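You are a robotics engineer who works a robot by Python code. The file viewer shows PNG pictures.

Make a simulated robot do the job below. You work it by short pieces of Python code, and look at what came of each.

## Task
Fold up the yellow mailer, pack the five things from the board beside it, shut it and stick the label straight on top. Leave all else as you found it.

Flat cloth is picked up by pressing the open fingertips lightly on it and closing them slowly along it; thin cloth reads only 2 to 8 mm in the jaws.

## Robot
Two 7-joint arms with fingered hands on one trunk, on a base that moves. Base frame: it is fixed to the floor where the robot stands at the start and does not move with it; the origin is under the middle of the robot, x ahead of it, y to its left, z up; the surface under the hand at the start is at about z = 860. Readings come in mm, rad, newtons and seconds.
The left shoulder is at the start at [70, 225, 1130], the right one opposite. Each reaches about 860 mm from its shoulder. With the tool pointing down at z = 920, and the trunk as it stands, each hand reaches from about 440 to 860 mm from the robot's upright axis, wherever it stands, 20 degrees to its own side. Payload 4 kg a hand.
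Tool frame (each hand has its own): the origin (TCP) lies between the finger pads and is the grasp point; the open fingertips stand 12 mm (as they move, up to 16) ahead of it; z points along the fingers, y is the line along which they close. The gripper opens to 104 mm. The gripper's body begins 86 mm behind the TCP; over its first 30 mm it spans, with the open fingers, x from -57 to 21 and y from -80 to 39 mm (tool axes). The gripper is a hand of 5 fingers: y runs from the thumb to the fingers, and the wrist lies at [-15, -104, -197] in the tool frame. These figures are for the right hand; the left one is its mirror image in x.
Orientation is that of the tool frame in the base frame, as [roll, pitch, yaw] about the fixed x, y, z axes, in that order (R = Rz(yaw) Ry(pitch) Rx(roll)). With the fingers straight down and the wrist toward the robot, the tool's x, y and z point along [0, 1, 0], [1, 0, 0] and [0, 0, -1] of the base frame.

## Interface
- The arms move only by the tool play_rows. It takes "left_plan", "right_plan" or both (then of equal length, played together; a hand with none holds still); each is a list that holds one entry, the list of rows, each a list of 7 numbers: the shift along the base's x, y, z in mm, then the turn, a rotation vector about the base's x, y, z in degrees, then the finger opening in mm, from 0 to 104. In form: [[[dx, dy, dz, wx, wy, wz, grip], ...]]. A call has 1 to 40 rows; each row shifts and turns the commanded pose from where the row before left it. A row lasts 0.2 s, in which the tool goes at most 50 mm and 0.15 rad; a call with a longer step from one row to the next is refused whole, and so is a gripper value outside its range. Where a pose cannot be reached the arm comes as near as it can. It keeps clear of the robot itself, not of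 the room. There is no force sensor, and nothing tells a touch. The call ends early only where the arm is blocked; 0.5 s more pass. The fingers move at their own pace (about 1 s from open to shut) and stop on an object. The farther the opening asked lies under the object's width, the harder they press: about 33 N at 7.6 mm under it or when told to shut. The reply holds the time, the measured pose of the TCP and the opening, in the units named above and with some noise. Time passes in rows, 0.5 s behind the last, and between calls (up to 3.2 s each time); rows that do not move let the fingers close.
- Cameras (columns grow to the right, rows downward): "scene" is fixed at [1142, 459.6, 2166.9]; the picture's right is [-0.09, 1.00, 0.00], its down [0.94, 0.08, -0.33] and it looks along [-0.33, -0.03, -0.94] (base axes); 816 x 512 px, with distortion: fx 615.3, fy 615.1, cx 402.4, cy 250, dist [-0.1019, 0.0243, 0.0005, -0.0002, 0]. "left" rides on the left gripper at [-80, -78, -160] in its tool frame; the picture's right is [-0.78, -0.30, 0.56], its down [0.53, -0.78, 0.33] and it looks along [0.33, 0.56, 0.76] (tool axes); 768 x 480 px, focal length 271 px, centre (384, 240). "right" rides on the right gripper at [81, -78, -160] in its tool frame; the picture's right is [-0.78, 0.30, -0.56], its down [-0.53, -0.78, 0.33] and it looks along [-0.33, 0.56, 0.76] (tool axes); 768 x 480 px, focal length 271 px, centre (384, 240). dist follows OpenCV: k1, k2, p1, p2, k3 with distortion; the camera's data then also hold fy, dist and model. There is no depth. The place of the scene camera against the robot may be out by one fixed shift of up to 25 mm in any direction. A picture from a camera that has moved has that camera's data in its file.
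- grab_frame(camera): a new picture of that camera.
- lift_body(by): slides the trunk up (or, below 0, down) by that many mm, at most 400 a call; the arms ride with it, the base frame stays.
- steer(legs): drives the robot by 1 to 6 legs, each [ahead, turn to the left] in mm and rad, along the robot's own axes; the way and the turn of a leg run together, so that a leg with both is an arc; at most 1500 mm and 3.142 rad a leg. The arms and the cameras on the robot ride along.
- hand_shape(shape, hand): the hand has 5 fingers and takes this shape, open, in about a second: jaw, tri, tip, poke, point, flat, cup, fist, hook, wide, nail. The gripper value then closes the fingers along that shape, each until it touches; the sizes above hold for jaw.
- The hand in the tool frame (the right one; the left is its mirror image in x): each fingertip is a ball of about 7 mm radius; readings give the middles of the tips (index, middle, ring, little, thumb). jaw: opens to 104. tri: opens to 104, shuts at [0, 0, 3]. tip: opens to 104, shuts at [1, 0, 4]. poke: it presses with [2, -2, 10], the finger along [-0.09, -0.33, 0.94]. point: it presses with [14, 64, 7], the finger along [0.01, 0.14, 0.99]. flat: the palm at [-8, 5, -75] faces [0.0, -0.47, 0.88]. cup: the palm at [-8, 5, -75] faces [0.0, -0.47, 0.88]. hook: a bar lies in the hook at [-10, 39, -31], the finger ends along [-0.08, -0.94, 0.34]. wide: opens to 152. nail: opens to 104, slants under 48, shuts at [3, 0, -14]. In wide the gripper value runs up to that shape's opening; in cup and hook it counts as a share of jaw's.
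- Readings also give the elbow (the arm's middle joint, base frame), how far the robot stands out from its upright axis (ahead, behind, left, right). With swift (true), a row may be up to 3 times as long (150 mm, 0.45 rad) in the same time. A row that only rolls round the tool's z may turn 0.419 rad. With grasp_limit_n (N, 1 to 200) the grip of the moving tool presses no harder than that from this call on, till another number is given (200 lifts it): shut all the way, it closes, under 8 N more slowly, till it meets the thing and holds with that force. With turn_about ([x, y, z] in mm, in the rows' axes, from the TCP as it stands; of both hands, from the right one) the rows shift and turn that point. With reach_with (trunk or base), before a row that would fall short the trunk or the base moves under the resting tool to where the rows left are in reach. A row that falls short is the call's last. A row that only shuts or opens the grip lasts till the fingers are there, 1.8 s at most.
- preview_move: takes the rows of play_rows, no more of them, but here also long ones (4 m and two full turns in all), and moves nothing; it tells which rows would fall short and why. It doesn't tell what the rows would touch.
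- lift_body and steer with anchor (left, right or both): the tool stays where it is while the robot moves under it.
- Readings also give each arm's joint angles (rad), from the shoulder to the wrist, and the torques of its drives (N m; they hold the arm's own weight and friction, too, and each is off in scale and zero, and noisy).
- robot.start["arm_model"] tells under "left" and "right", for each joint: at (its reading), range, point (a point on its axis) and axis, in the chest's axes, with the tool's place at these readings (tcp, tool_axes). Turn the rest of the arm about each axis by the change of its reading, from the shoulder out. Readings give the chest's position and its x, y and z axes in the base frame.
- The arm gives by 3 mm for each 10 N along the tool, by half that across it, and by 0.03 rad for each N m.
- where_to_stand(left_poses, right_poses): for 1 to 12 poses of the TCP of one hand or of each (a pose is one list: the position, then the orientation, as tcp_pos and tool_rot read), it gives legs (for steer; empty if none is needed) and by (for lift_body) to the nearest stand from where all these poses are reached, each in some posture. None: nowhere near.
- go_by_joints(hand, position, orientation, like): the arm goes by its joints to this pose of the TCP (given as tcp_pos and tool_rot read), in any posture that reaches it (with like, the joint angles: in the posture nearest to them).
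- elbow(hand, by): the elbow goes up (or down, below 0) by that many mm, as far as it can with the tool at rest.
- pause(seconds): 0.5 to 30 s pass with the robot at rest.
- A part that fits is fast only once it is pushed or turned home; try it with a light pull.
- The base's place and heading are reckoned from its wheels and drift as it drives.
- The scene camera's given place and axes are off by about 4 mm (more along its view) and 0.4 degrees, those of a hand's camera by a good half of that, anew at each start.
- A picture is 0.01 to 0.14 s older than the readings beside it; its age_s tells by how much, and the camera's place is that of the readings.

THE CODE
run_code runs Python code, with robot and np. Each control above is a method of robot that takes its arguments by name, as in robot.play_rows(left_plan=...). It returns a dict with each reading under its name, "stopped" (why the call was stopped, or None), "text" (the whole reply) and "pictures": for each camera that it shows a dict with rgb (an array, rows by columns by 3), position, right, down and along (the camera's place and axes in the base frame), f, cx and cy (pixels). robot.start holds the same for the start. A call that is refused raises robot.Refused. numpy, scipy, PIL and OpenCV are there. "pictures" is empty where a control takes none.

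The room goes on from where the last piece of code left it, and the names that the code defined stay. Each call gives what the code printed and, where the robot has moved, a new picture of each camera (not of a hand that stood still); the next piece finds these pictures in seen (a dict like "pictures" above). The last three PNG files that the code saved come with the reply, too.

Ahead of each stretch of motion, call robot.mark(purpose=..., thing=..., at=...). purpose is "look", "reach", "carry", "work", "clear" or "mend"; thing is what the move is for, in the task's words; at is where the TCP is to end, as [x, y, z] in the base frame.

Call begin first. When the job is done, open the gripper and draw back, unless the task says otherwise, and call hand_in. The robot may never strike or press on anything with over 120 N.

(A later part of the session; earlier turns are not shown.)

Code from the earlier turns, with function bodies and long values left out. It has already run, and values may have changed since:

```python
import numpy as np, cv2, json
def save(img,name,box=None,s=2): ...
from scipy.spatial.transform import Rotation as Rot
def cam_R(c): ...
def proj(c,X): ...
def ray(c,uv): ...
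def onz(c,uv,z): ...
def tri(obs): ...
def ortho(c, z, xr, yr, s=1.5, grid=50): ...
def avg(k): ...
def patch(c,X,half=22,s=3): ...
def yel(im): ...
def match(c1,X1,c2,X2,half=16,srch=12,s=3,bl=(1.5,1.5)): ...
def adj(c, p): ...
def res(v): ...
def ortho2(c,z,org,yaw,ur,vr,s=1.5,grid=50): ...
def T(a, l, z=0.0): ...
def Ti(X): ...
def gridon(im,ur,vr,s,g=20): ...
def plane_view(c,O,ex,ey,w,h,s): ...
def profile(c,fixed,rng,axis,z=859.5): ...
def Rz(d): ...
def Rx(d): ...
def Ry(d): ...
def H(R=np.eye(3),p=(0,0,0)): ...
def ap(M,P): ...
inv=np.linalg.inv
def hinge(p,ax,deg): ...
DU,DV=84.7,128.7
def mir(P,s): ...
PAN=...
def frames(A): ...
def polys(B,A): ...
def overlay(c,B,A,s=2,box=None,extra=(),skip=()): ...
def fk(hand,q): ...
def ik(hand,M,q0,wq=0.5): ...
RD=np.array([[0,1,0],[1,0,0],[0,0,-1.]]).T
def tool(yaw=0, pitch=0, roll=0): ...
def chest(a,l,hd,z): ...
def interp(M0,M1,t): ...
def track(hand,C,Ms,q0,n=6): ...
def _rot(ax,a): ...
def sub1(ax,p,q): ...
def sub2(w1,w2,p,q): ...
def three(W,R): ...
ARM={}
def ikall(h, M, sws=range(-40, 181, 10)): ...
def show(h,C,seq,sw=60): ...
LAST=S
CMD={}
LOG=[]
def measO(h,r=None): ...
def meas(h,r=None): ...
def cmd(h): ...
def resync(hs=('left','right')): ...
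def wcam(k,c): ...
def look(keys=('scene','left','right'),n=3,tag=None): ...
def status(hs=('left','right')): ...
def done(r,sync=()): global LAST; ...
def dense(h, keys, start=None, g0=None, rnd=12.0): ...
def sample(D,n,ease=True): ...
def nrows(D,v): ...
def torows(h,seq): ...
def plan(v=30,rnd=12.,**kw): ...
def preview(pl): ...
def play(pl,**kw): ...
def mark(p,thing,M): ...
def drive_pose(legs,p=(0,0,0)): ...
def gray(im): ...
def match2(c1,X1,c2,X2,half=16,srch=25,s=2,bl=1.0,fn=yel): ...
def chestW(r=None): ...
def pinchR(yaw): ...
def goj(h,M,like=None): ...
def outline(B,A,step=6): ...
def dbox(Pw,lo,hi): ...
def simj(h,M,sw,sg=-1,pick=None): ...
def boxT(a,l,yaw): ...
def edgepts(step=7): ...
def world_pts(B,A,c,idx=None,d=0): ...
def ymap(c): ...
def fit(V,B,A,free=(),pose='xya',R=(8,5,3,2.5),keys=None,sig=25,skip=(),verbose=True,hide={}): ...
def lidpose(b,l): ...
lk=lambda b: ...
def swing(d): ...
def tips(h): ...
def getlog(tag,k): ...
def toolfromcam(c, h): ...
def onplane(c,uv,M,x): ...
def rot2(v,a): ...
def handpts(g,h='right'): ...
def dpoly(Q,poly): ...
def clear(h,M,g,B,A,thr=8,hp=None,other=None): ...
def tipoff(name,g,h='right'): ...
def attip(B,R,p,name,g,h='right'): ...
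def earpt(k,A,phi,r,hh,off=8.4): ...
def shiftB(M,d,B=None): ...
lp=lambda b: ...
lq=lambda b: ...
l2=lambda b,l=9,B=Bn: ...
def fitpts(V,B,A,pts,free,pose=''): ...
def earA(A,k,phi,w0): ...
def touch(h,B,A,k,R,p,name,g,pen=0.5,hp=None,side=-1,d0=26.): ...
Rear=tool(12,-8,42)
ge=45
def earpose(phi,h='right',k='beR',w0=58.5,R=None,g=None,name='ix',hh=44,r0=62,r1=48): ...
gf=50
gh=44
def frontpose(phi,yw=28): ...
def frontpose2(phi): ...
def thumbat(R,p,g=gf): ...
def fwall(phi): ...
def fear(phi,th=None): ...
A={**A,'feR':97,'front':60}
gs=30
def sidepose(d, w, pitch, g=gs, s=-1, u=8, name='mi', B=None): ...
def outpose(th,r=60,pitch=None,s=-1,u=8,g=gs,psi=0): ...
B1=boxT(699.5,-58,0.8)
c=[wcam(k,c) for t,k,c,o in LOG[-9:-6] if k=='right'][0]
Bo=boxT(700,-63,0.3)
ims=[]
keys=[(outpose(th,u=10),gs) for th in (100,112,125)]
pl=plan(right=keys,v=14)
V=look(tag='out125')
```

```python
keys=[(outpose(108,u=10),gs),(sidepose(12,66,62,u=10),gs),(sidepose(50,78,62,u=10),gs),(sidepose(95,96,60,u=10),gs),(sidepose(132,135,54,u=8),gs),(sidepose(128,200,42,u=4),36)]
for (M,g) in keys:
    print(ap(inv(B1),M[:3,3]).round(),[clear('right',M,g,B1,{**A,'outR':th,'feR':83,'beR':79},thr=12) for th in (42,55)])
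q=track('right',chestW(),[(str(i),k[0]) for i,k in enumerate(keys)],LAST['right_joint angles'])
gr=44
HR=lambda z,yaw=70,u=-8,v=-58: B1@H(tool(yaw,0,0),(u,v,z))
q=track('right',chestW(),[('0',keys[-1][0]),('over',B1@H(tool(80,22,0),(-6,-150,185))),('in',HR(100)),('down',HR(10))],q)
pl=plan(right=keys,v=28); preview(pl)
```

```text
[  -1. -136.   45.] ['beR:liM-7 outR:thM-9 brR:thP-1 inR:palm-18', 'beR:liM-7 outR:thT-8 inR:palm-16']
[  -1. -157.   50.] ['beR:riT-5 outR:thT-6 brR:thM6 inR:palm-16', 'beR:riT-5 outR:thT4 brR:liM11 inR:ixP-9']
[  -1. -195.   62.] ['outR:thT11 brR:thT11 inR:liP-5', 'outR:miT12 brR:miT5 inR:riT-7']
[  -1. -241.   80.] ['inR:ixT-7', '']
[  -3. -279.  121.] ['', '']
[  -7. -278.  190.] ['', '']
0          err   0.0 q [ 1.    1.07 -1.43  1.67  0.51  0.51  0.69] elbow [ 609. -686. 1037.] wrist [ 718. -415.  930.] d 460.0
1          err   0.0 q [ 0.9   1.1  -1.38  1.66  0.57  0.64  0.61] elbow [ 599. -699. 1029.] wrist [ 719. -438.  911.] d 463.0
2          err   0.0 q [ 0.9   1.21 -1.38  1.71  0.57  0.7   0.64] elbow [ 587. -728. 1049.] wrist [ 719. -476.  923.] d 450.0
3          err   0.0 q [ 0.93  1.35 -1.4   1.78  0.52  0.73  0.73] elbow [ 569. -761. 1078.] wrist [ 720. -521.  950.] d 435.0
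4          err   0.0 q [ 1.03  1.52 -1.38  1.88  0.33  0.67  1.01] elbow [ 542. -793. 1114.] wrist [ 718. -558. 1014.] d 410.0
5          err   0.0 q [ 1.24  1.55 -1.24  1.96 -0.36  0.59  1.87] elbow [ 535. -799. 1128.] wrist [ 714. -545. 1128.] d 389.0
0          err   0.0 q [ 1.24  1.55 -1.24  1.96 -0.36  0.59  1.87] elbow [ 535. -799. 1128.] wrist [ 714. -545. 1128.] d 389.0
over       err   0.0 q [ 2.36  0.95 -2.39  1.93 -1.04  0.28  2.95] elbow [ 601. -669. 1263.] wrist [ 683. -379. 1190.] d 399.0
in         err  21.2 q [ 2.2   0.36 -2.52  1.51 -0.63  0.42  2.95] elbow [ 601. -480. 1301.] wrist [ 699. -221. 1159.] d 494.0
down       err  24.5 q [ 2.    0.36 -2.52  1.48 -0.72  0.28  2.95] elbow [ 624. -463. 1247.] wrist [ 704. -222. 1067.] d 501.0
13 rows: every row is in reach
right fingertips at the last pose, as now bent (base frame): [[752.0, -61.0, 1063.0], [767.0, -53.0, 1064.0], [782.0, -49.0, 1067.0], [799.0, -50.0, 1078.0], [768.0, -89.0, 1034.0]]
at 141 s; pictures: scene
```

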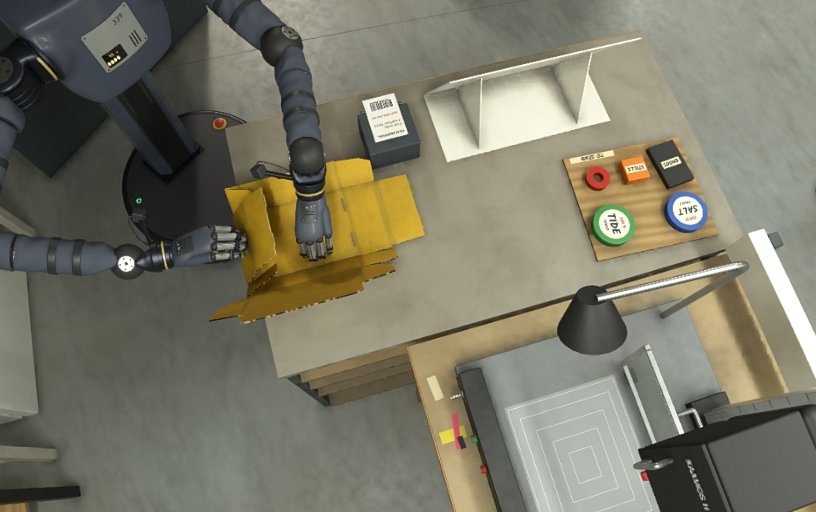

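```python
def sp(d,w,yaw,pitch,u=8,roll=0,g=gs): return attip(B1,tool(yaw,pitch,roll),(u,-(DV+d),w),'mi',g)
for y1,y2,y3 in ((75,58,48),(70,48,40)):
    ks=[(outpose(108,u=10),gs),(sidepose(12,66,62,u=10),gs),(sp(50,78,90,62),gs),(sp(95,96,86,60),gs),(sp(132,135,y1,54,u=0),gs),(sp(128,195,y2,44,u=-10),36)]
    rest=[('over',B1@H(tool(y3,22,0),(-14,-150,180))),('in',HR(110,y3)),('down',HR(10,y3))]
    q=track('right',chestW(),[(str(i),k[0]) for i,k in enumerate(ks)]+rest,LAST['right_joint angles'],n=12)
    pl=plan(right=ks+[(m,44) for n_,m in rest],v=28); preview(pl)
```

```text
0          err   0.0 q [ 0.99  1.07 -1.43  1.67  0.51  0.5   0.7 ] elbow [ 608. -686. 1036.] wrist [ 718. -415.  930.] d 460.0
1          err   0.0 q [ 0.9   1.1  -1.37  1.66  0.57  0.64  0.61] elbow [ 599. -699. 1029.] wrist [ 719. -438.  911.] d 463.0
2          err   0.0 q [ 0.89  1.21 -1.37  1.72  0.57  0.69  0.64] elbow [ 587. -729. 1048.] wrist [ 717. -476.  923.] d 449.0
3          err   0.0 q [ 0.86  1.38 -1.35  1.85  0.64  0.66  0.6 ] elbow [ 563. -768. 1080.] wrist [ 701. -521.  950.] d 418.0
4          err   0.0 q [ 0.87  1.61 -1.3   2.14  1.    0.41  0.33] elbow [ 521. -810. 1131.] wrist [ 648. -552. 1014.] d 344.0
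5          err   0.0 q [ 0.19  1.84 -0.38  2.46  2.81  0.42 -1.12] elbow [ 512. -804. 1213.] wrist [ 576. -516. 1115.] d 253.0
over       err  47.8 q [-0.47  2.52  0.22  2.16  2.81  0.35 -0.39] elbow [ 549. -619. 1362.] wrist [ 627. -395. 1162.] d 338.0
in         err  85.4 q [-1.1   2.52  1.05  1.78  1.3  -0.79  1.09] elbow [ 634. -546. 1247.] wrist [ 639. -246. 1166.] d 434.0
down       err  62.6 q [-1.1   2.52  0.79  1.86  1.   -0.52  1.39] elbow [ 636. -548. 1243.] wrist [ 644. -281. 1084.] d 416.0
26 rows: right hand would fall short: row 16, 17, 18, 19, 20, 21, 22 (row 16: joint 2, 5 at its end (1 is at the shoulder); short by 26.0 mm and 0.087 rad; another posture of the arm reaches the last pose; with reach_with the robot looks for a place from which the rows are in reach)
right fingertips at the last pose, as now bent (base frame): [[686.0, 151.0, 869.0], [702.0, 147.0, 868.0], [718.0, 142.0, 872.0], [732.0, 138.0, 884.0], [676.0, 109.0, 869.0]]
0          err   0.0 q [ 0.99  1.07 -1.43  1.67  0.51  0.5   0.7 ] elbow [ 608. -686. 1036.] wrist [ 718. -415.  930.] d 460.0
1          err   0.0 q [ 0.9   1.1  -1.37  1.66  0.57  0.64  0.61] elbow [ 599. -699. 1029.] wrist [ 719. -438.  911.] d 463.0
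2          err   0.0 q [ 0.89  1.21 -1.37  1.72  0.57  0.69  0.64] elbow [ 587. -729. 1048.] wrist [ 717. -476.  923.] d 449.0
3          err   0.0 q [ 0.86  1.38 -1.35  1.85  0.64  0.66  0.6 ] elbow [ 563. -768. 1080.] wrist [ 701. -521.  950.] d 418.0
4          err   0.0 q [ 0.84  1.62 -1.29  2.21  1.35  0.4  -0.03] elbow [ 519. -811. 1133.] wrist [ 628. -546. 1014.] d 325.0
5          err  21.5 q [-0.13  2.   -0.12  2.46  2.81  0.61 -0.95] elbow [ 528. -769. 1261.] wrist [ 572. -497. 1118.] d 251.0
over       err  67.6 q [-0.47  2.52  0.19  2.19  2.81  0.43 -0.33] elbow [ 549. -619. 1362.] wrist [ 622. -402. 1153.] d 330.0
in         err 108.4 q [-1.1   2.52  1.06  1.81  1.24 -0.86  1.26] elbow [ 634. -546. 1248.] wrist [ 630. -246. 1167.] d 428.0
down       err  67.7 q [-1.1   2.52  0.8   1.88  0.97 -0.6   1.53] elbow [ 636. -547. 1243.] wrist [ 637. -279. 1086.] d 411.0
27 rows: right hand would fall short: row 14, 17, 18, 19, 20, 21, 22 (row 14: joint 4 at its end (1 is at the shoulder); short by 16.0 mm and 0.105 rad; another posture of the arm reaches the last pose; with reach_with the robot looks for a place from which the rows are in reach)
right fingertips at the last pose, as now bent (base frame): [[689.0, 150.0, 869.0], [704.0, 144.0, 868.0], [719.0, 137.0, 872.0], [733.0, 131.0, 884.0], [673.0, 110.0, 869.0]]
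at 141 s; pictures: scene
```

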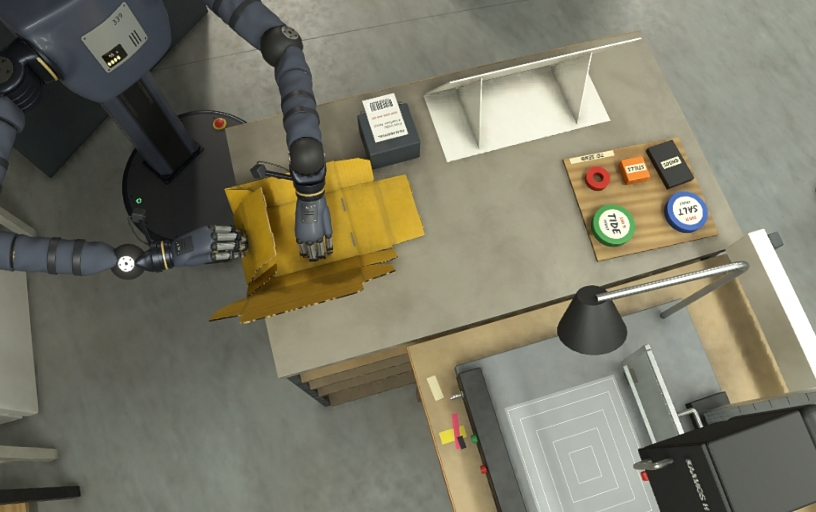

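```python
def trk(h,seq,q0,C=None):
    C=chestW() if C is None else C; q=np.array(q0,float); out=[];E=[]
    for M in seq:
        q,e=ik(h,inv(C)@M,q); out.append(q);E.append(e)
    return np.array(out),np.array(E)
def trkplan(h,keys,q0,start=None,step=12,C=None):
    D=dense(h,keys,start=start); n=max(3,len(D[0])//step)
    return trk(h,[m for m,g in sample(D,n,ease=False)],q0,C)
q0=LAST['right_joint angles']
for y1,y2,y3,p2,p3 in ((88,84,72,48,30),(86,80,66,46,26),(86,78,60,50,30),(88,86,80,54,36),(88,84,66,56,40),(90,90,74,56,44)):
    ks=[(outpose(108,u=10),gs),(sidepose(12,66,62,u=10),gs),(sp(50,78,90,62),gs),(sp(95,96,90,60),gs),(sp(132,135,y1,56,u=6),gs),(sp(124,205,y2,p2,u=2),36)]
    rest=[(B1@H(tool(y3,p3,0),(-8,-150,195)),44),(HR(130,55),44),(HR(10,55),44)]
    Q,E=trkplan('right',ks+rest,q0)
    print((y1,y2,y3,p2,p3),'err',E.max().round(1),'end',Q[-1].round(2),'j5',Q[:,4].min().round(2),Q[:,4].max().round(2),'j7',Q[:,6].min().round(2),Q[:,6].max().round(2),'step',np.abs(np.diff(Q,axis=0)).max().round(2))
```

```text
(88, 84, 72, 48, 30) err 61.3 end [ 1.97  0.38 -2.52  1.43 -0.58  0.28  2.95] j5 -1.32 0.57 j7 0.62 2.95 step 0.61
(86, 80, 66, 46, 26) err 61.3 end [ 1.97  0.38 -2.52  1.43 -0.58  0.28  2.95] j5 -1.33 0.57 j7 0.62 2.95 step 1.09
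(86, 78, 60, 50, 30) err 61.3 end [ 1.97  0.38 -2.52  1.43 -0.58  0.28  2.95] j5 -1.37 0.57 j7 0.62 2.95 step 1.49
(88, 86, 80, 54, 36) err 0.2 end [ 2.06  0.3  -2.51  1.64  1.27 -0.41  1.26] j5 -1.24 1.72 j7 0.62 2.95 step 0.94
(88, 84, 66, 56, 40) err 0.0 end [ 1.99  0.38 -2.4   1.64  1.25 -0.5   1.19] j5 -0.0 1.61 j7 0.62 1.54 step 0.39
(90, 90, 74, 56, 44) err 0.0 end [ 2.06  0.3  -2.51  1.64  1.27 -0.41  1.26] j5 -0.24 1.7 j7 0.62 1.8 step 0.21
at 141 s; pictures: none, as the robot has not moved
```

```python
C=chestW()
for yaw in (45,60):
  for sw,q,el,mg in ikall('right',inv(C)@HR(140,yaw),range(20,121,20)):
    if q[5]<0: print(yaw,sw,q.round(2),Ti(ap(C,el)).round(),round(mg,2))
def jpath(h,q0,qt,B,A,g,other=None,n=9,thr=25):
    C=chestW()
    for t in np.linspace(0,1,n):
        F,pts=fk(h,np.array(q0)*(1-t)+np.array(qt)*t); M=C@F
        print(round(t,2),ap(inv(B),M[:3,3]).round(),'el',Ti(ap(C,pts[3])).round(),clear(h,M,g,B,A,thr=thr,other=other))
ks=[(outpose(108,u=10),gs),(sidepose(12,66,62,u=10),gs),(sp(50,78,90,62),gs),(sp(95,96,90,60),gs),(sp(132,135,88,56,u=6),gs),(sp(120,205,84,52,u=2),40)]
Q,E=trkplan('right',ks,q0); print(Q[-1].round(2))
qt=[x for x in ikall('right',inv(C)@HR(150,55,v=-75),(70,)) if x[1][5]<0][0][1]; print(qt.round(2))
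jpath('right',Q[-1],qt,B1,{**A,'outR':50,'feR':83,'beR':79},44,other=('left',meas('left'),gh))
```

```text
45 20 [ 0.97  0.06 -0.38  1.65  0.3  -1.9   0.3 ] [ 564. -390.  961.] 0.11
45 40 [ 1.1   0.27 -0.65  1.65  0.59 -1.78  0.55] [ 610. -438.  999.] 0.23
45 60 [ 1.29  0.45 -0.96  1.65  0.85 -1.61  0.75] [ 641. -478. 1057.] 0.4
45 80 [ 1.55  0.55 -1.33  1.65  1.06 -1.39  0.9 ] [ 653. -503. 1128.] 0.61
45 100 [ 1.84  0.56 -1.73  1.65  1.26 -1.15  1.01] [ 646. -512. 1204.] 0.83
45 120 [ 2.11  0.47 -2.11  1.65  1.46 -0.89  1.07] [ 619. -502. 1276.] 0.45
60 20 [ 0.98  0.1  -0.35  1.62  0.49 -1.84  0.1 ] [ 573. -401.  964.] 0.17
60 40 [ 1.1   0.32 -0.63  1.62  0.76 -1.69  0.31] [ 615. -451. 1001.] 0.32
60 60 [ 1.29  0.49 -0.95  1.62  1.   -1.49  0.47] [ 644. -492. 1059.] 0.52
60 80 [ 1.55  0.59 -1.33  1.62  1.21 -1.25  0.59] [ 655. -517. 1129.] 0.75
60 100 [ 1.84  0.6  -1.75  1.62  1.41 -1.    0.67] [ 647. -525. 1204.] 0.82
60 120 [ 2.11  0.51 -2.14  1.62  1.64 -0.74  0.68] [ 621. -514. 1274.] 0.42
[ 1.11  1.6  -1.24  2.06  0.19  0.41  1.3 ]
[ 1.42  0.58 -1.12  1.68  1.08 -1.43  0.64]
0.0 [ -11. -266.  192.] el [ 525. -807. 1131.] 
0.12 [  36. -232.  204.] el [ 554. -782. 1115.] 
0.25 [  73. -201.  209.] el [ 580. -752. 1102.] 
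0.38 [  97. -173.  206.] el [ 603. -719. 1092.] dustR:riT9
0.5 [ 106. -145.  195.] el [ 622. -682. 1086.] lid:miT8 tuck:miT24 dustR:riT-6
0.62 [  99. -119.  181.] el [ 637. -643. 1084.] lid:riT-7 tuck:riM17 dustR:liM-8
0.75 [ 76. -97. 166.] el [ 647. -602. 1085.] lid:liT4 tuck:liP20 dustR:liM7
0.88 [ 39. -81. 155.] el [ 653. -560. 1089.] 
1.0 [ -8. -75. 150.] el [ 653. -517. 1096.]
at 141 s; pictures: none, as the robot has not moved
```

```python
Aa={**A,'outR':50,'feR':83,'beR':79}
ks=[(outpose(108,u=10),gs),(sidepose(12,66,62,u=10),gs),(sp(50,78,90,62),gs),(sp(95,96,90,60),gs),(sp(132,135,88,56,u=0),gs),(sp(110,195,84,54,u=-40),40)]
Q,E=trkplan('right',ks,q0); print(Q[-1].round(2))
for M,sw in ((B1@H(tool(55,10,0),(-45,-130,175)),70),(B1@H(tool(50,5,0),(-40,-100,150)),60),(B1@H(tool(65,18,0),(-45,-140,175)),70)):
    qt=[x for x in ikall('right',inv(C)@M,(sw,)) if x[1][5]<0][0][1]; print(qt.round(2))
    jpath('right',Q[-1],qt,B1,Aa,44,other=('left',meas('left'),gh),n=7,thr=35)
    Q2,E2=trkplan('right',[(HR(90,55),44),(HR(10,55),44)],qt,start=M); print('then',Q2[-1].round(2),E2.max().round(1))
```

```text
[ 1.07  1.63 -1.29  2.21  0.52  0.35  0.91]
[ 1.35  0.79 -1.03  2.06  1.01 -1.41  0.79]
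0.0 [ -53. -256.  181.] el [ 517. -813. 1135.] 
0.17 [ -19. -219.  181.] el [ 549. -786. 1116.] inR:thT27
0.33 [   3. -188.  180.] el [ 578. -755. 1101.] inR:thT27
0.5 [  10. -162.  178.] el [ 603. -718. 1091.] 
0.67 [   3. -142.  174.] el [ 624. -678. 1085.] 
0.83 [ -16. -131.  173.] el [ 640. -634. 1084.] 
1.0 [ -45. -130.  175.] el [ 650. -589. 1087.] 
then [ 1.18  0.56 -1.22  1.64  0.86 -1.21  0.68] 0.0
[ 1.21  0.59 -0.9   1.93  0.86 -1.61  0.77]
0.0 [ -53. -256.  181.] el [ 517. -813. 1135.] 
0.17 [ -11. -212.  175.] el [ 556. -779. 1110.] inR:thT18
0.33 [  17. -175.  169.] el [ 589. -738. 1088.] inR:thT25
0.5 [  28. -143.  162.] el [ 615. -691. 1070.] 
0.67 [  21. -119.  155.] el [ 633. -639. 1057.] 
0.83 [  -2. -104.  150.] el [ 643. -583. 1048.] 
1.0 [ -40. -100.  150.] el [ 644. -527. 1043.] OTHER:ixP19
then [ 1.05  0.5  -1.02  1.64  0.77 -1.31  0.58] 0.0
[ 1.24  0.93 -0.96  2.13  1.05 -1.16  0.61]
0.0 [ -53. -256.  181.] el [ 517. -813. 1135.] 
0.17 [ -25. -224.  185.] el [ 544. -791. 1119.] inR:thT31
0.33 [  -8. -197.  186.] el [ 568. -766. 1105.] inR:thT28
0.5 [  -1. -174.  184.] el [ 590. -737. 1093.] 
0.67 [  -6. -156.  181.] el [ 609. -706. 1084.] 
0.83 [ -21. -144.  177.] el [ 625. -672. 1077.] 
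1.0 [ -45. -140.  175.] el [ 637. -636. 1073.] 
then [ 1.17  0.56 -1.21  1.64  0.85 -1.21  0.67] 0.0
at 141 s; pictures: none, as the robot has not moved
```

```python
ks=[(outpose(108,u=10),gs),(sidepose(12,66,62,u=10),gs),(sp(50,78,90,62),gs),(sp(95,96,90,60),gs),(sp(134,138,88,56,u=0),gs),(sp(112,205,84,54,u=-40),44)]
pl=plan(right=ks,v=28); preview(pl)
mark('clear','right side wall of the mailer',ks[-1][0])
r=play(pl); status()
A.update(outR=48,feR=83,beR=79)
V=look(tag='outrest')
B2,A2=fit(V,B1,A,['outR','inR','front'],'xya',keys=('scene','right'),skip=('lid','tuck','dustL','dustR','back'),R=(14,8,5,3,2.5))
save(overlay(V['scene'],B2,A2,s=3,box=(100,100,500,400)),'a.png',s=1)
save(overlay(V['right'],B2,A2,s=1.5),'b.png',s=1)
save(overlay(V['left'],B2,A2,s=1.5),'c.png',s=1)
```

```text
14 rows: every row is in reach
right fingertips at the last pose, as now bent (base frame): [[704.0, -61.0, 1067.0], [720.0, -54.0, 1068.0], [736.0, -53.0, 1072.0], [753.0, -57.0, 1080.0], [716.0, -83.0, 1033.0]]
t 144.9 stopped None
left T [724.  -28.5 874.9] err [ 1.8 -3.3  5.7] rot err [-0.  -0.3 -0.3] grip 44.3 q [ 1.22  0.08 -1.    0.92  1.09 -1.11 -0.21] elbow [ 316.   17. 1028.]
right T [ 650.6 -316.2 1051.6] err [ 0.2  0.6 -0.8] rot err [ 0.   0.2 -0.1] grip 41.1 q [ 0.99  1.65 -1.19  2.21  0.52  0.35  0.95] elbow [ 513. -813. 1142.]
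box [702.5 -56.6 861.2] rpy [0.  0.  1.3] {'outR': '62.0±1.1', 'inR': '9.2±2.2', 'front': '51.9±0.6'} n [('scene', 142), ('right', 161)] med 0.54
at 145 s; pictures: scene, right, a.png, b.png, c.png
```

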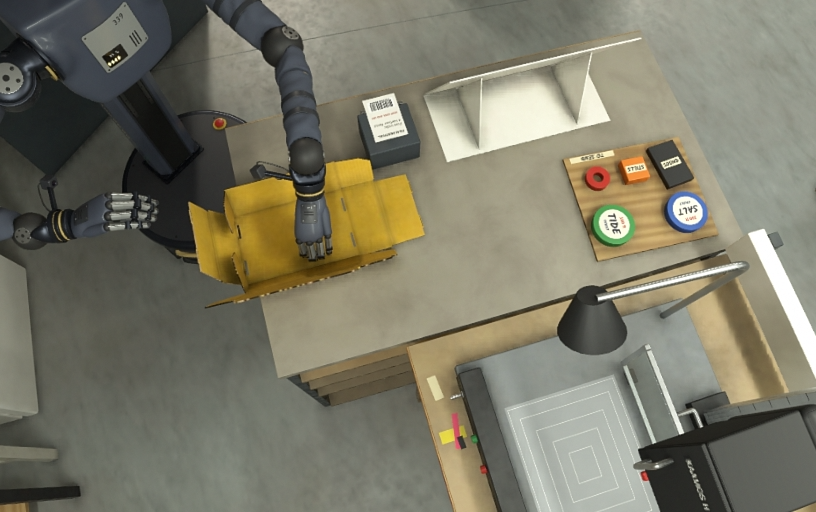

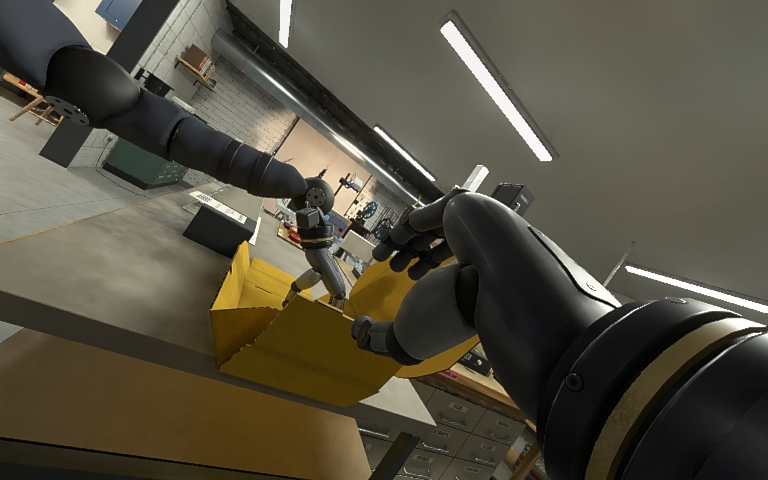

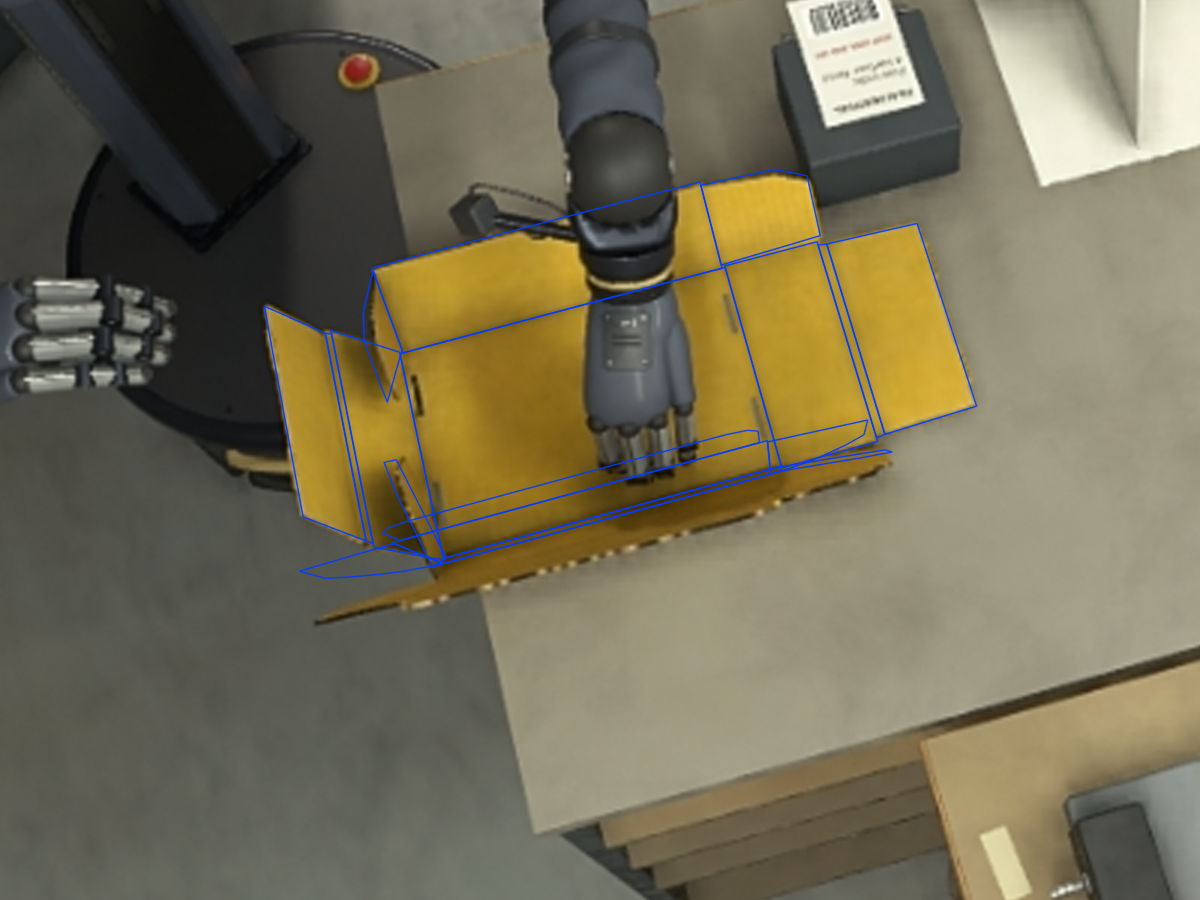

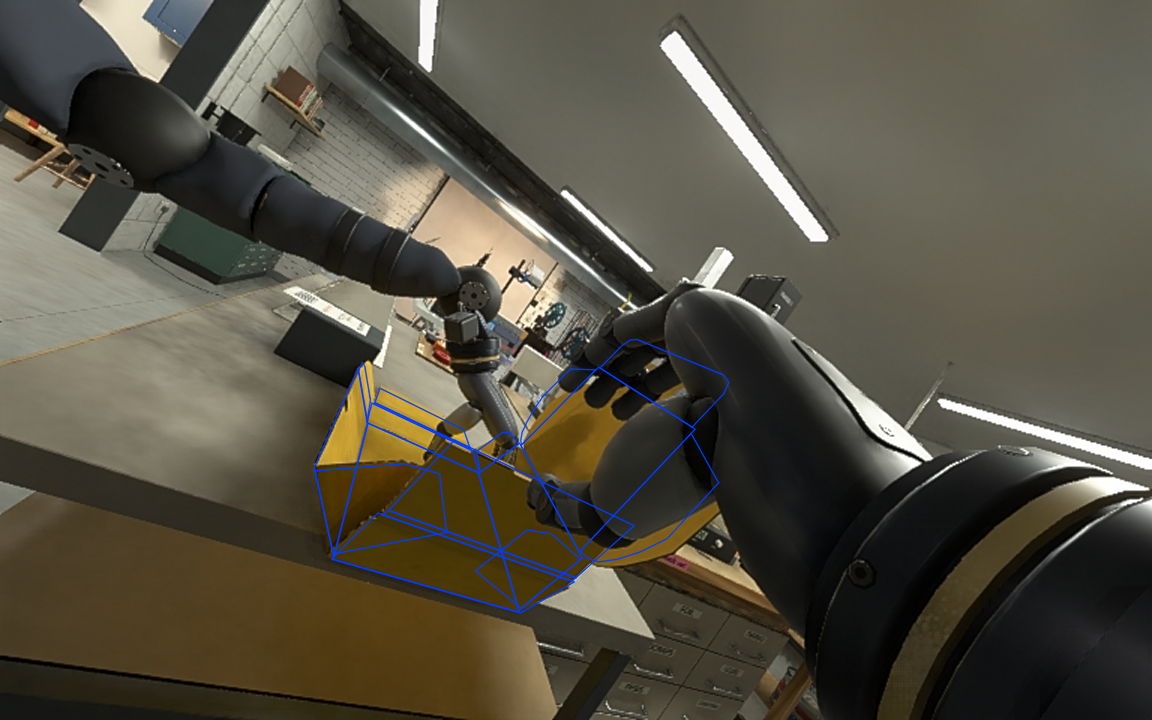

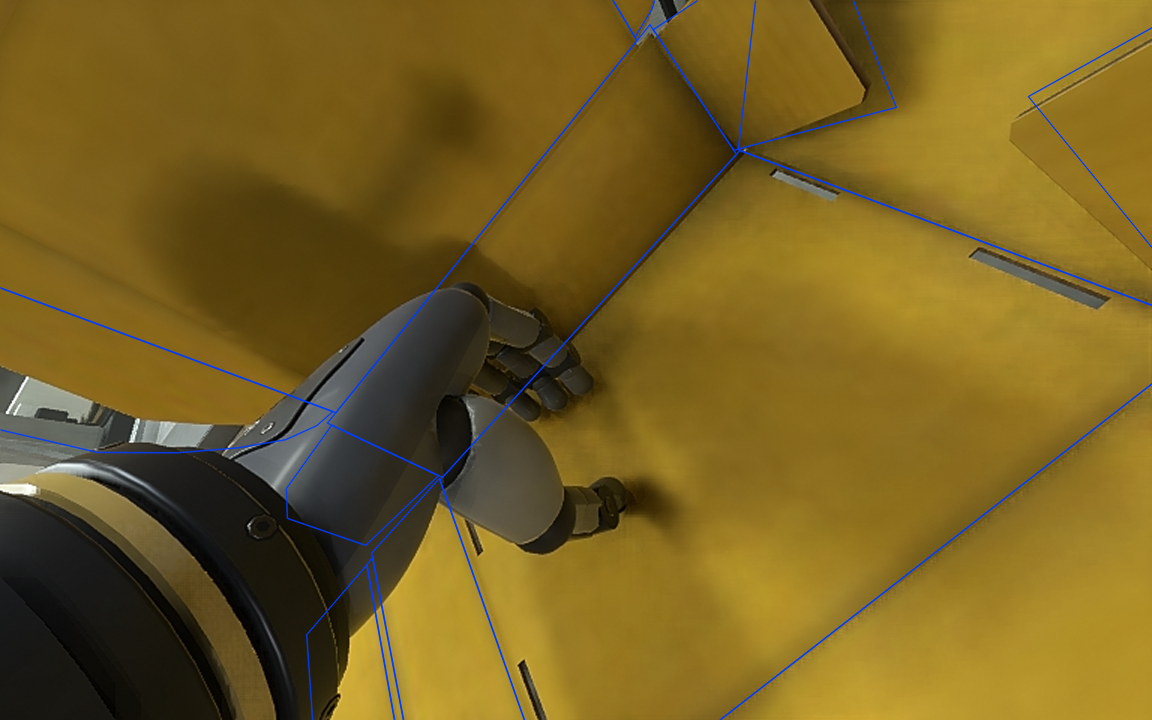

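```python
B1=boxT(701.5,-57.5,1.1); A.update(outR=62,inR=5,brR=4,front=54,back=56)
B2,A2=fitpts(V,B1,A,[('scene','dustR',(295,-183.3),(100+317/3-.33,100+623/3-.33)),('scene','beL',(140.5,206.5),(100+891/3-.33,100+463/3-.33)),('left','dustL',(231,183.3),(240/1.5,423/1.5))][:2],['back','lid'])
A['back']=A2['back'];A['lid']=A2['lid']
save(overlay(V['scene'],B1,A,s=5,box=(180,140,440,330)),'a.png',s=1)
save(overlay(V['left'],B1,A,s=1.5),'c.png',s=1)
save(V['scene']['rgb'],'b.png',box=(330,200,430,300),s=8)
```

```text
box [701.5 -57.5 861.2] rpy [0.  0.  1.1] {'back': 58.9, 'lid': 8.8} res [-1.8  0.5  0.4  0. ]
at 145 s; pictures: a.png, c.png, b.png
```

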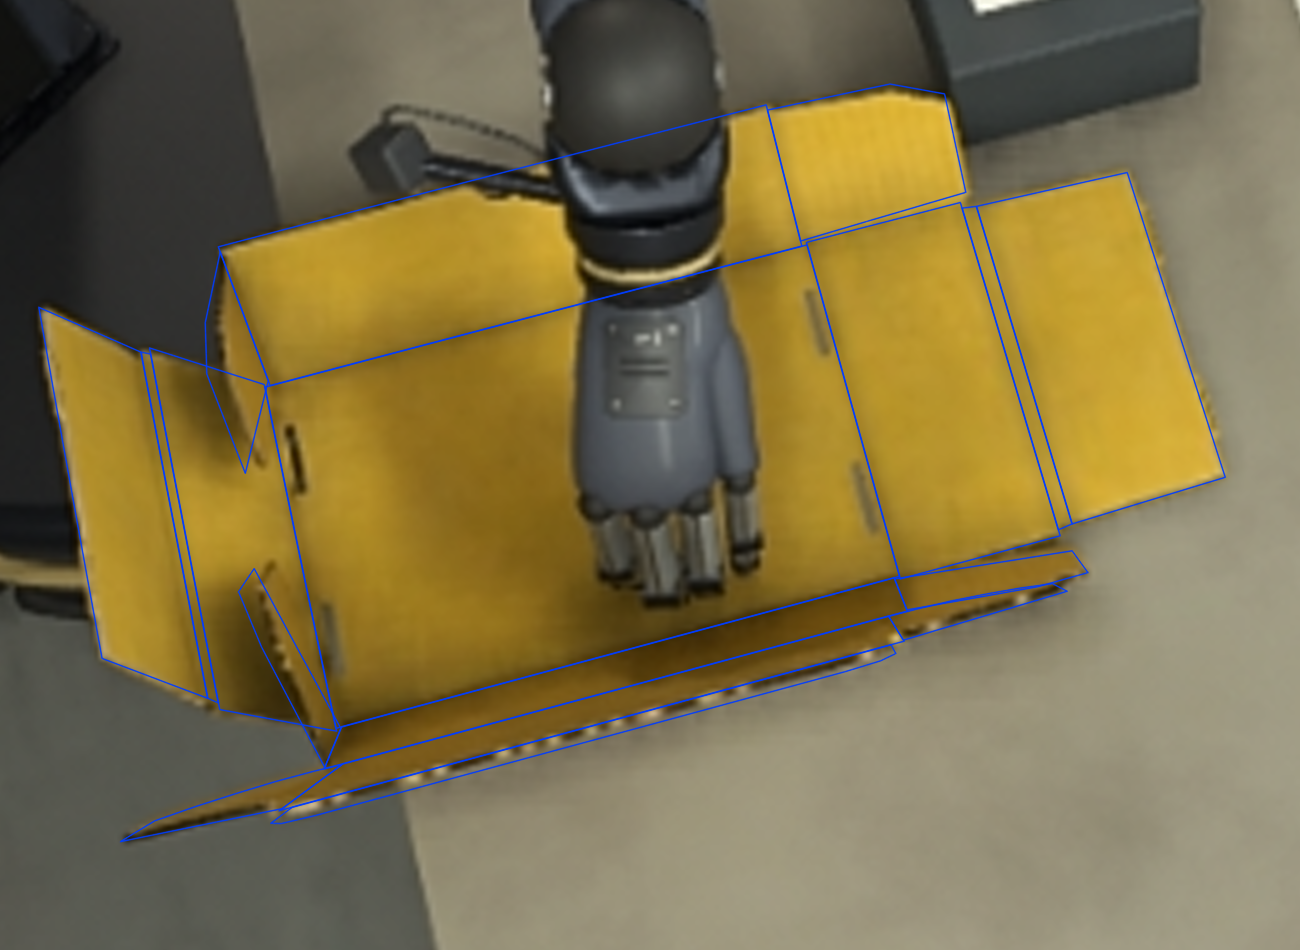

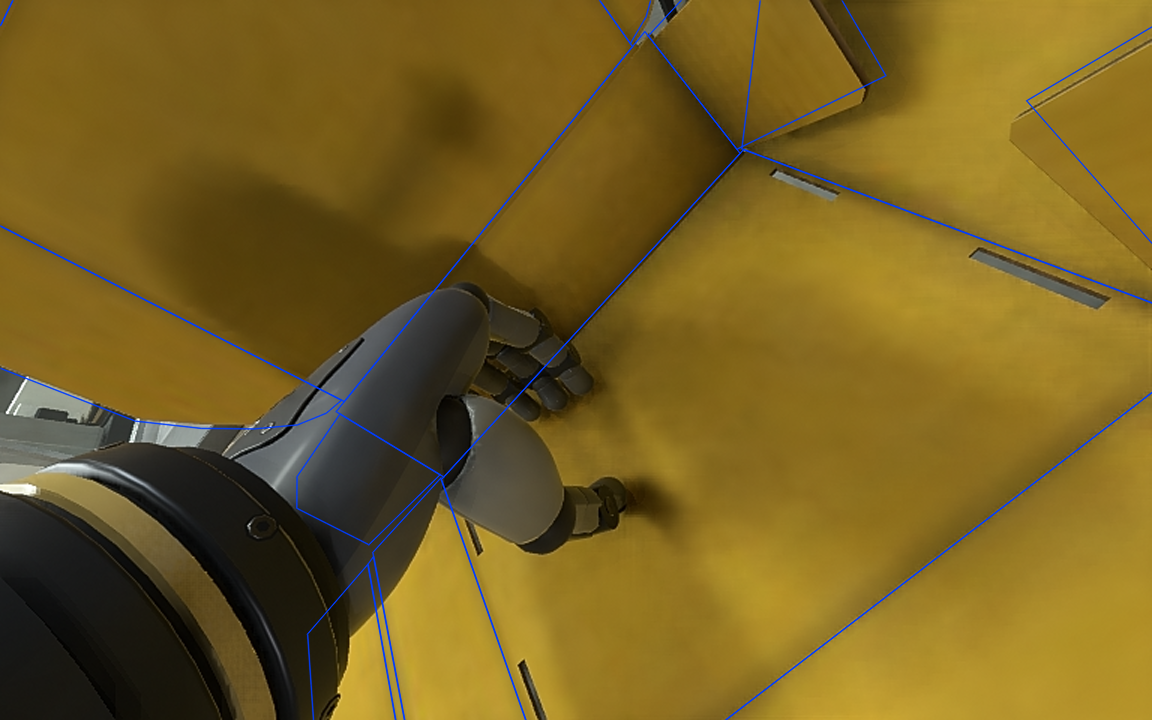

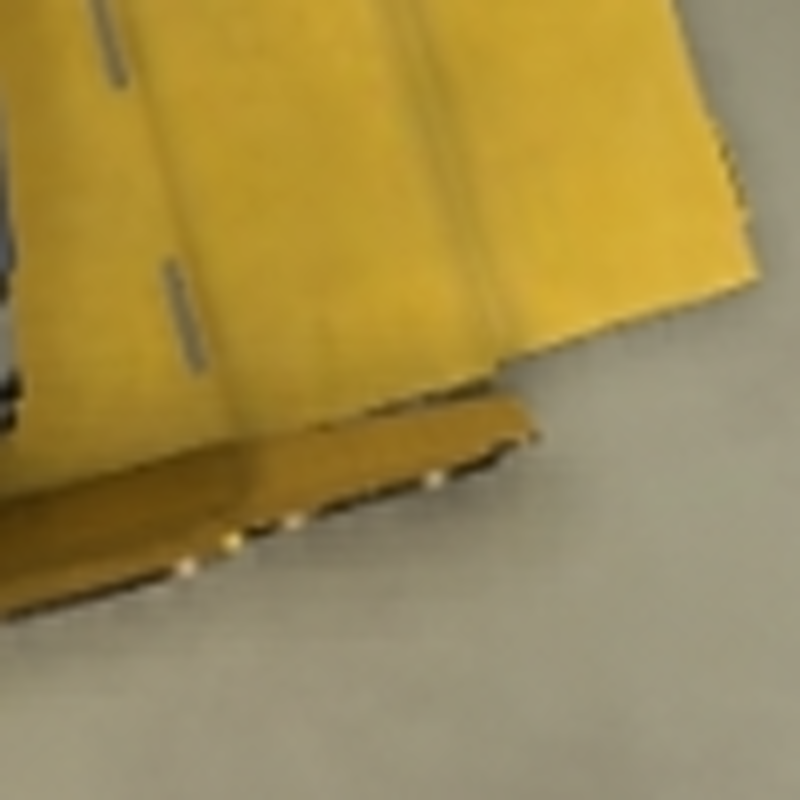

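```python
A.update(feR=87,beR=87,lid=9,back=59,tuck=2,beL=-3)
print(ge,gf, Rot.from_matrix(Rear@RD.T).as_euler('zyx',degrees=True))
qL=LAST['left_joint angles']; C=chestW()
def bwall(phi): return np.interp(phi,[0,50,90,130,170],[60,68,64,56,50])
def bl(phi,yaw,pitch,roll,g=10,hh=48,r=62,name='ix'):
    Aa={**A,'back':bwall(phi),'beL':phi}
    return touch('left',B1,Aa,'beL',tool(yaw,pitch,roll),(DU+hh,126.2+r),name,g),Aa
for yaw,pitch,roll in ((0,0,0),(-20,10,0),(-30,0,-10),(-20,0,-20)):
    print('---',yaw,pitch,roll)
    for phi in (0,30,60,90,120,150,170):
        M,Aa=bl(phi,yaw,pitch,roll)
        w=ap(inv(C)@M,[15,-104,-197]); 
        print(phi,ap(inv(B1),M[:3,3]).round(),'d',np.linalg.norm(w-ARM['left'][1][1]).round(),clear('left',M,10,B1,Aa,thr=10))
```

```text
45 50 [ 3.74595158 13.90340583 40.70091211]
--- 0 0 0
0 [119. 194.  34.] d 724.0 beL:thT-8 dustL:palm-3
30 [ 85. 199.  52.] d 695.0 beL:thT-5
60 [ 48. 174.  68.] d 650.0 beL:thT-0
90 [ 38. 142.  75.] d 627.0 beL:ixM-0
120 [ 49. 108.  76.] d 624.0 beL:ixT-0
150 [71. 82. 66.] d 636.0 beL:ixT-0
170 [89. 73. 54.] d 651.0 beL:ixT-0
--- -20 10 0
0 [121. 198.  32.] d 734.0 beL:thT-7 dustL:ixP4
30 [ 81. 199.  53.] d 698.0 beL:thT-0
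60 [ 50. 178.  66.] d 660.0 beL:ixM-0
90 [ 40. 146.  73.] d 635.0 beL:ixM-0
120 [ 51. 112.  74.] d 629.0 beL:ixT-0
150 [73. 86. 64.] d 639.0 beL:ixT-0
170 [90. 77. 53.] d 651.0 back:riT6 beL:miT-0
--- -30 0 -10
0 [124. 200.  33.] d 802.0 beL:thT-5 dustL:palm5
30 [ 79. 198.  56.] d 761.0 beL:thT-0
60 [ 52. 178.  67.] d 728.0 beL:ixM-0
90 [ 43. 148.  74.] d 705.0 beL:ixM-0
120 [ 54. 114.  75.] d 699.0 beL:ixT-0
150 [76. 88. 65.] d 708.0 beL:miT-0
170 [87. 80. 59.] d 715.0 back:liT4 lid:liT4 beL:riT-0 dustL:liM6
--- -20 0 -20
0 [122. 199.  31.] d 807.0 beL:thT-7
30 [ 82. 199.  53.] d 771.0 beL:thT-0
60 [ 49. 175.  66.] d 730.0 beL:ixT-0
90 [ 41. 145.  73.] d 707.0 beL:ixT-0
120 [ 52. 113.  74.] d 701.0 beL:ixT-0
150 [75. 88. 64.] d 710.0 beL:ixT-0
170 [86. 79. 57.] d 717.0 back:liT3 lid:liM5 beL:riT-0 dustL:liM5
at 145 s; pictures: none, as the robot has not moved
```

```python
ge=42
def blp(phi):
    yaw=np.interp(phi,[0,60,120,170],[0,-4,-6,-6]); pitch=np.interp(phi,[0,60,120,170],[14,14,18,24])
    return bl(phi,yaw,pitch,0,g=ge,hh=np.interp(phi,[0,60,170],[52,46,44]),r=np.interp(phi,[0,90,170],[64,56,56]))
EAR=[]
for phi in (-3,20,45,70,95,120,145,172):
    M,Aa=blp(phi); EAR.append(M); print(phi,ap(inv(B1),M[:3,3]).round(),clear('left',M,ge,B1,Aa,thr=12))
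def rollpose(beta,s=-1,r=36,wt=42,pmax=58,th=90,u=8,B=None,sq=0.):
    # returns pose and grip: middle fingertip on the inner wall, thumb on (or outside) the outer wall
    B=B1 if B is None else B; h='right' if s<0 else 'left'; a=np.radians(th); b=np.radians(beta)
    dv=lambda x:np.array([np.cos(x),np.sin(x)])
    f=74.1*dv(a)+6.7*dv(a+b/2)+r*dv(a+b)+8.4*dv(a+b-np.pi/2); t=wt*dv(a)+8.9*dv(a-np.pi/2)
    rel=f-t; p=np.degrees(np.arctan2(rel[1],-rel[0])); sep=min(np.linalg.norm(rel),68); p=min(p,pmax)
    g=(sep-15)/104*104-sq
    return attip(B,tool(-90*s,p,0),(u,s*(DV+f[0]),f[1]),'mi',max(g,0),h),g,p
ROLL=[]
for th,be in ((62,9),(75,15),(90,30),(90,60),(90,90),(90,120),(90,150),(90,180)):
    M,g,p=rollpose(be,th=th); ROLL.append(M)
    print(th,be,ap(inv(B1),M[:3,3]).round(),round(g),round(p),clear('right',M,g,B1,{**A,'back':90,'front':90,'lid':0,'feR':90,'beR':90,'outR':th,'brR':be/2,'inR':be/2},thr=10))
WH=B1@H(tool(-5,8,0),(-30,100,62))
def best(h,C,M,sg=-1):
    o=[x for x in ikall(h,inv(C)@M,range(20,111,10)) if x[1][5]*sg>0]
    return max(o,key=lambda x:x[3]) if o else None
for a,l,hd in ((140,-400,20),(175,-385,20),(175,-385,12),(190,-400,15),(165,-345,15)):
    C=chest(a,l,hd,1130); print('stand',a,l,hd,'corner',round(np.hypot(396-a,-149-l)))
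    print(' ear d',[int(np.linalg.norm(ap(inv(C)@M,[15,-104,-197])-ARM['left'][1][1])) for M in EAR],'WH',int(np.linalg.norm(ap(inv(C)@WH,[15,-104,-197])-ARM['left'][1][1])))
    o=[x for x in ikall('right',inv(C)@HR(10,55),(60,)) if x[1][5]<0][0]
    ks=[(HR(170,55),44),(B1@H(tool(75,35,0),(0,-215,185)),50)]+[(M,50) for M in ROLL]
    Q,E=trkplan('right',ks,o[1],start=HR(10,55),C=C); print(' roll err',E.max().round(1),'min',Q.min(0).round(2),'max',Q.max(0).round(2),'end',Q[-1].round(2))
```

```text
-3 [103. 195.  33.] beL:ixM-0 outL:thT11
20 [ 76. 198.  46.] beL:ixM-0
45 [ 46. 188.  56.] beL:ixM-0
70 [ 30. 167.  62.] beL:ixM-0
95 [ 27. 139.  65.] beL:ixM-0
120 [ 36. 114.  64.] beL:ixT-0
145 [52. 94. 55.] beL:ixT-0
172 [73. 81. 39.] back:miT6 beL:ixT-0
62 9 [  -3. -210.   78.] 53 58 inR:miT0
75 15 [  -3. -181.   90.] 53 58 inR:miT-0
90 30 [  -3. -140.   92.] 53 58 inR:miT-0
90 60 [  -3. -122.   81.] 53 58 feR:thT1 beR:thT3 outR:thT-2 inR:miT-0
90 90 [  -3. -117.   70.] 52 42 feR:thT4 beR:thT6 outR:thT1 inR:miT-0
90 120 [  -3. -115.   61.] 41 26 feR:thT3 beR:thT5 outR:thT1 inR:miT-0
90 150 [  -3. -118.   52.] 26 10 feR:thT3 beR:thT5 outR:thT0 inR:miT0
90 180 [  -3. -124.   45.] 9 -9 feR:thT2 beR:miT4 outR:thT-0 brR:thM4 inR:miT-0
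stand 140 -400 20 corner 359
 ear d [615, 594, 565, 541, 522, 516, 516, 528] WH 472
 roll err 0.0 min [ 0.51  0.1  -1.14  1.21  0.83 -1.44 -1.22] max [ 1.41  0.71 -0.36  1.88  2.   -0.75  0.44] end [ 1.27  0.21 -1.07  1.21  1.3  -1.39 -0.37]
stand 175 -385 20 corner 323
 ear d [578, 556, 528, 503, 484, 478, 479, 490] WH 434
 roll err 0.0 min [ 0.41  0.14 -1.15  1.42  0.79 -1.51 -1.18] max [ 1.37  0.79 -0.35  2.03  2.   -0.69  0.54] end [ 1.21  0.28 -1.06  1.42  1.27 -1.42 -0.25]
stand 175 -385 12 corner 323
 ear d [550, 530, 502, 477, 457, 451, 450, 462] WH 407
 roll err 0.0 min [ 0.54 -0.05 -1.2   1.24  0.82 -1.44 -1.19] max [ 1.41  0.58 -0.46  1.91  1.96 -0.78  0.46] end [ 1.27  0.07 -1.12  1.24  1.29 -1.39 -0.34]
stand 190 -400 15 corner 325
 ear d [556, 536, 509, 484, 463, 456, 455, 466] WH 412
 roll err 0.0 min [ 0.49 -0.02 -1.2   1.32  0.78 -1.47 -1.16] max [ 1.4   0.64 -0.47  1.99  1.95 -0.7   0.53] end [ 1.26  0.12 -1.13  1.32  1.28 -1.39 -0.26]
stand 165 -345 15 corner 303
 ear d [548, 526, 498, 473, 455, 450, 452, 465] WH 407
 roll err 0.0 min [ 0.46  0.13 -1.15  1.39  0.83 -1.49 -1.2 ] max [ 1.37  0.73 -0.34  1.96  2.02 -0.82  0.47] end [ 1.21  0.25 -1.05  1.39  1.29 -1.44 -0.33]
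at 145 s; pictures: none, as the robot has not moved
```

```python
C=chestW()
M=B1@H(tool(55,10,0),(-40,-120,185))
qt=[x for x in ikall('right',inv(C)@M,(66,)) if x[1][5]<0][0][1]; print(qt.round(2))
jpath('right',LAST['right_joint angles'],qt,B1,A,44,other=('left',meas('left'),gh),n=9,thr=35)
```

```text
[ 1.32  0.74 -0.95  2.01  1.   -1.46  0.74]
0.0 [ -56. -258.  191.] el [ 515. -813. 1141.] 
0.12 [ -24. -229.  192.] el [ 540. -794. 1122.] 
0.25 [  -0. -204.  193.] el [ 564. -770. 1106.] inR:thT30
0.38 [  15. -181.  191.] el [ 585. -743. 1094.] inR:thT19
0.5 [  21. -160.  189.] el [ 605. -713. 1084.] inR:thT20
0.62 [  18. -143.  186.] el [ 621. -680. 1078.] inR:thT29
0.75 [   5. -130.  184.] el [ 635. -645. 1075.] 
0.88 [ -14. -122.  183.] el [ 645. -609. 1075.] 
1.0 [ -40. -120.  185.] el [ 651. -571. 1079.] 
at 145 s; pictures: none, as the robot has not moved
```

```python
M=B1@H(tool(55,10,0),(-36,-112,205))
qt=[x for x in ikall('right',inv(C)@M,(66,)) if x[1][5]<0][0][1]
jpath('right',LAST['right_joint angles'],qt,B1,A,44,other=('left',meas('left'),gh),n=9,thr=35)
mark('reach','floor of the mailer, to hold it',HR(10,55))
r=goj('right',M,qt); status()
Lb,Rb=meas('left'),meas('right'); CL=dict(CMD)
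V0=look(tag='preturn')
mark('reach','back-left ear of the mailer',EAR[0])
r=done(robot.steer(legs=[[25,-0.262]],anchor='both')); print(r['text'][:200]); status()
print(r['robot x, y, heading'],(meas('left')-Lb)[:3,3].round(1),(meas('right')-Rb)[:3,3].round(1))
V=look(tag='S2')
save(overlay(V['scene'],B1,A,s=3,box=(100,100,500,400)),'a.png',s=1)
save(overlay(V['right'],B1,A,s=1.5,extra=[T(*p,933.4) for p in [(555.8,167.4),(554.6,244.5),(439.2,241.7),(440.3,165.1)]]),'b.png',s=1)
save(overlay(V['left'],B1,A,s=1.5),'c.png',s=1)
```

```text
0.0 [ -56. -258.  191.] el [ 515. -813. 1141.] 
0.12 [ -21. -229.  195.] el [ 541. -793. 1122.] 
0.25 [   5. -203.  197.] el [ 565. -769. 1106.] inR:thT33
0.38 [  23. -179.  199.] el [ 588. -740. 1094.] inR:thT26
0.5 [  29. -157.  199.] el [ 608. -708. 1086.] inR:thT31
0.62 [  26. -139.  199.] el [ 625. -674. 1082.] 
0.75 [  13. -124.  199.] el [ 639. -637. 1082.] 
0.88 [  -8. -115.  201.] el [ 648. -599. 1085.] 
1.0 [ -36. -112.  205.] el [ 654. -560. 1092.] 
t 147.8 stopped None
left T [724.  -27.1 875.1] err [ 1.3 -1.9  5.9] rot err [-0.2 -0.  -0.3] grip 45.0 q [ 1.22  0.08 -1.    0.9   1.09 -1.11 -0.22] elbow [ 320.   15. 1030.]
right T [ 669.  -168.7 1067.5] err [0.8 1.9 1.3] rot err [0.3 0.1 0. ] grip 41.0 q [ 1.41  0.73 -1.01  1.96  1.05 -1.44  0.74] elbow [ 655. -566. 1101.]
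t: 151.2
left_tcp_pos: [683.0, 225.7, 875.4]
left_tool_rot: [3.137, 0.003, 1.679]
left_grip_width: 42.6
left_shape: jaw
left_fingertips: [[-6.2, 28.4, 3.7], [11.7, 29.0, 3.9], [27.4, 28.8, 0.1], [42.3
t 151.2 stopped None
left T [723.5 -25.8 875.4] err [ 0.4 -0.9  6.2] rot err [-0.1 -0.3  0.3] grip 42.6 q [ 1.06  0.56 -0.92  1.44  1.04 -1.18  0.07] elbow [ 333.   92. 1003.]
right T [ 667.3 -168.3 1064.7] err [-1.   1.7 -1.5] rot err [ 0.1 -0.1  0.1] grip 41.0 q [ 1.45  0.39 -1.08  1.82  1.02 -1.4   0.69] elbow [ 636. -566. 1101.]
[276.5, -303.9, 0.707] [-0.9  1.   0.3] [-1.8 -0.2 -2.8]
at 151 s; pictures: scene, right, left, a.png, b.png, c.png
```

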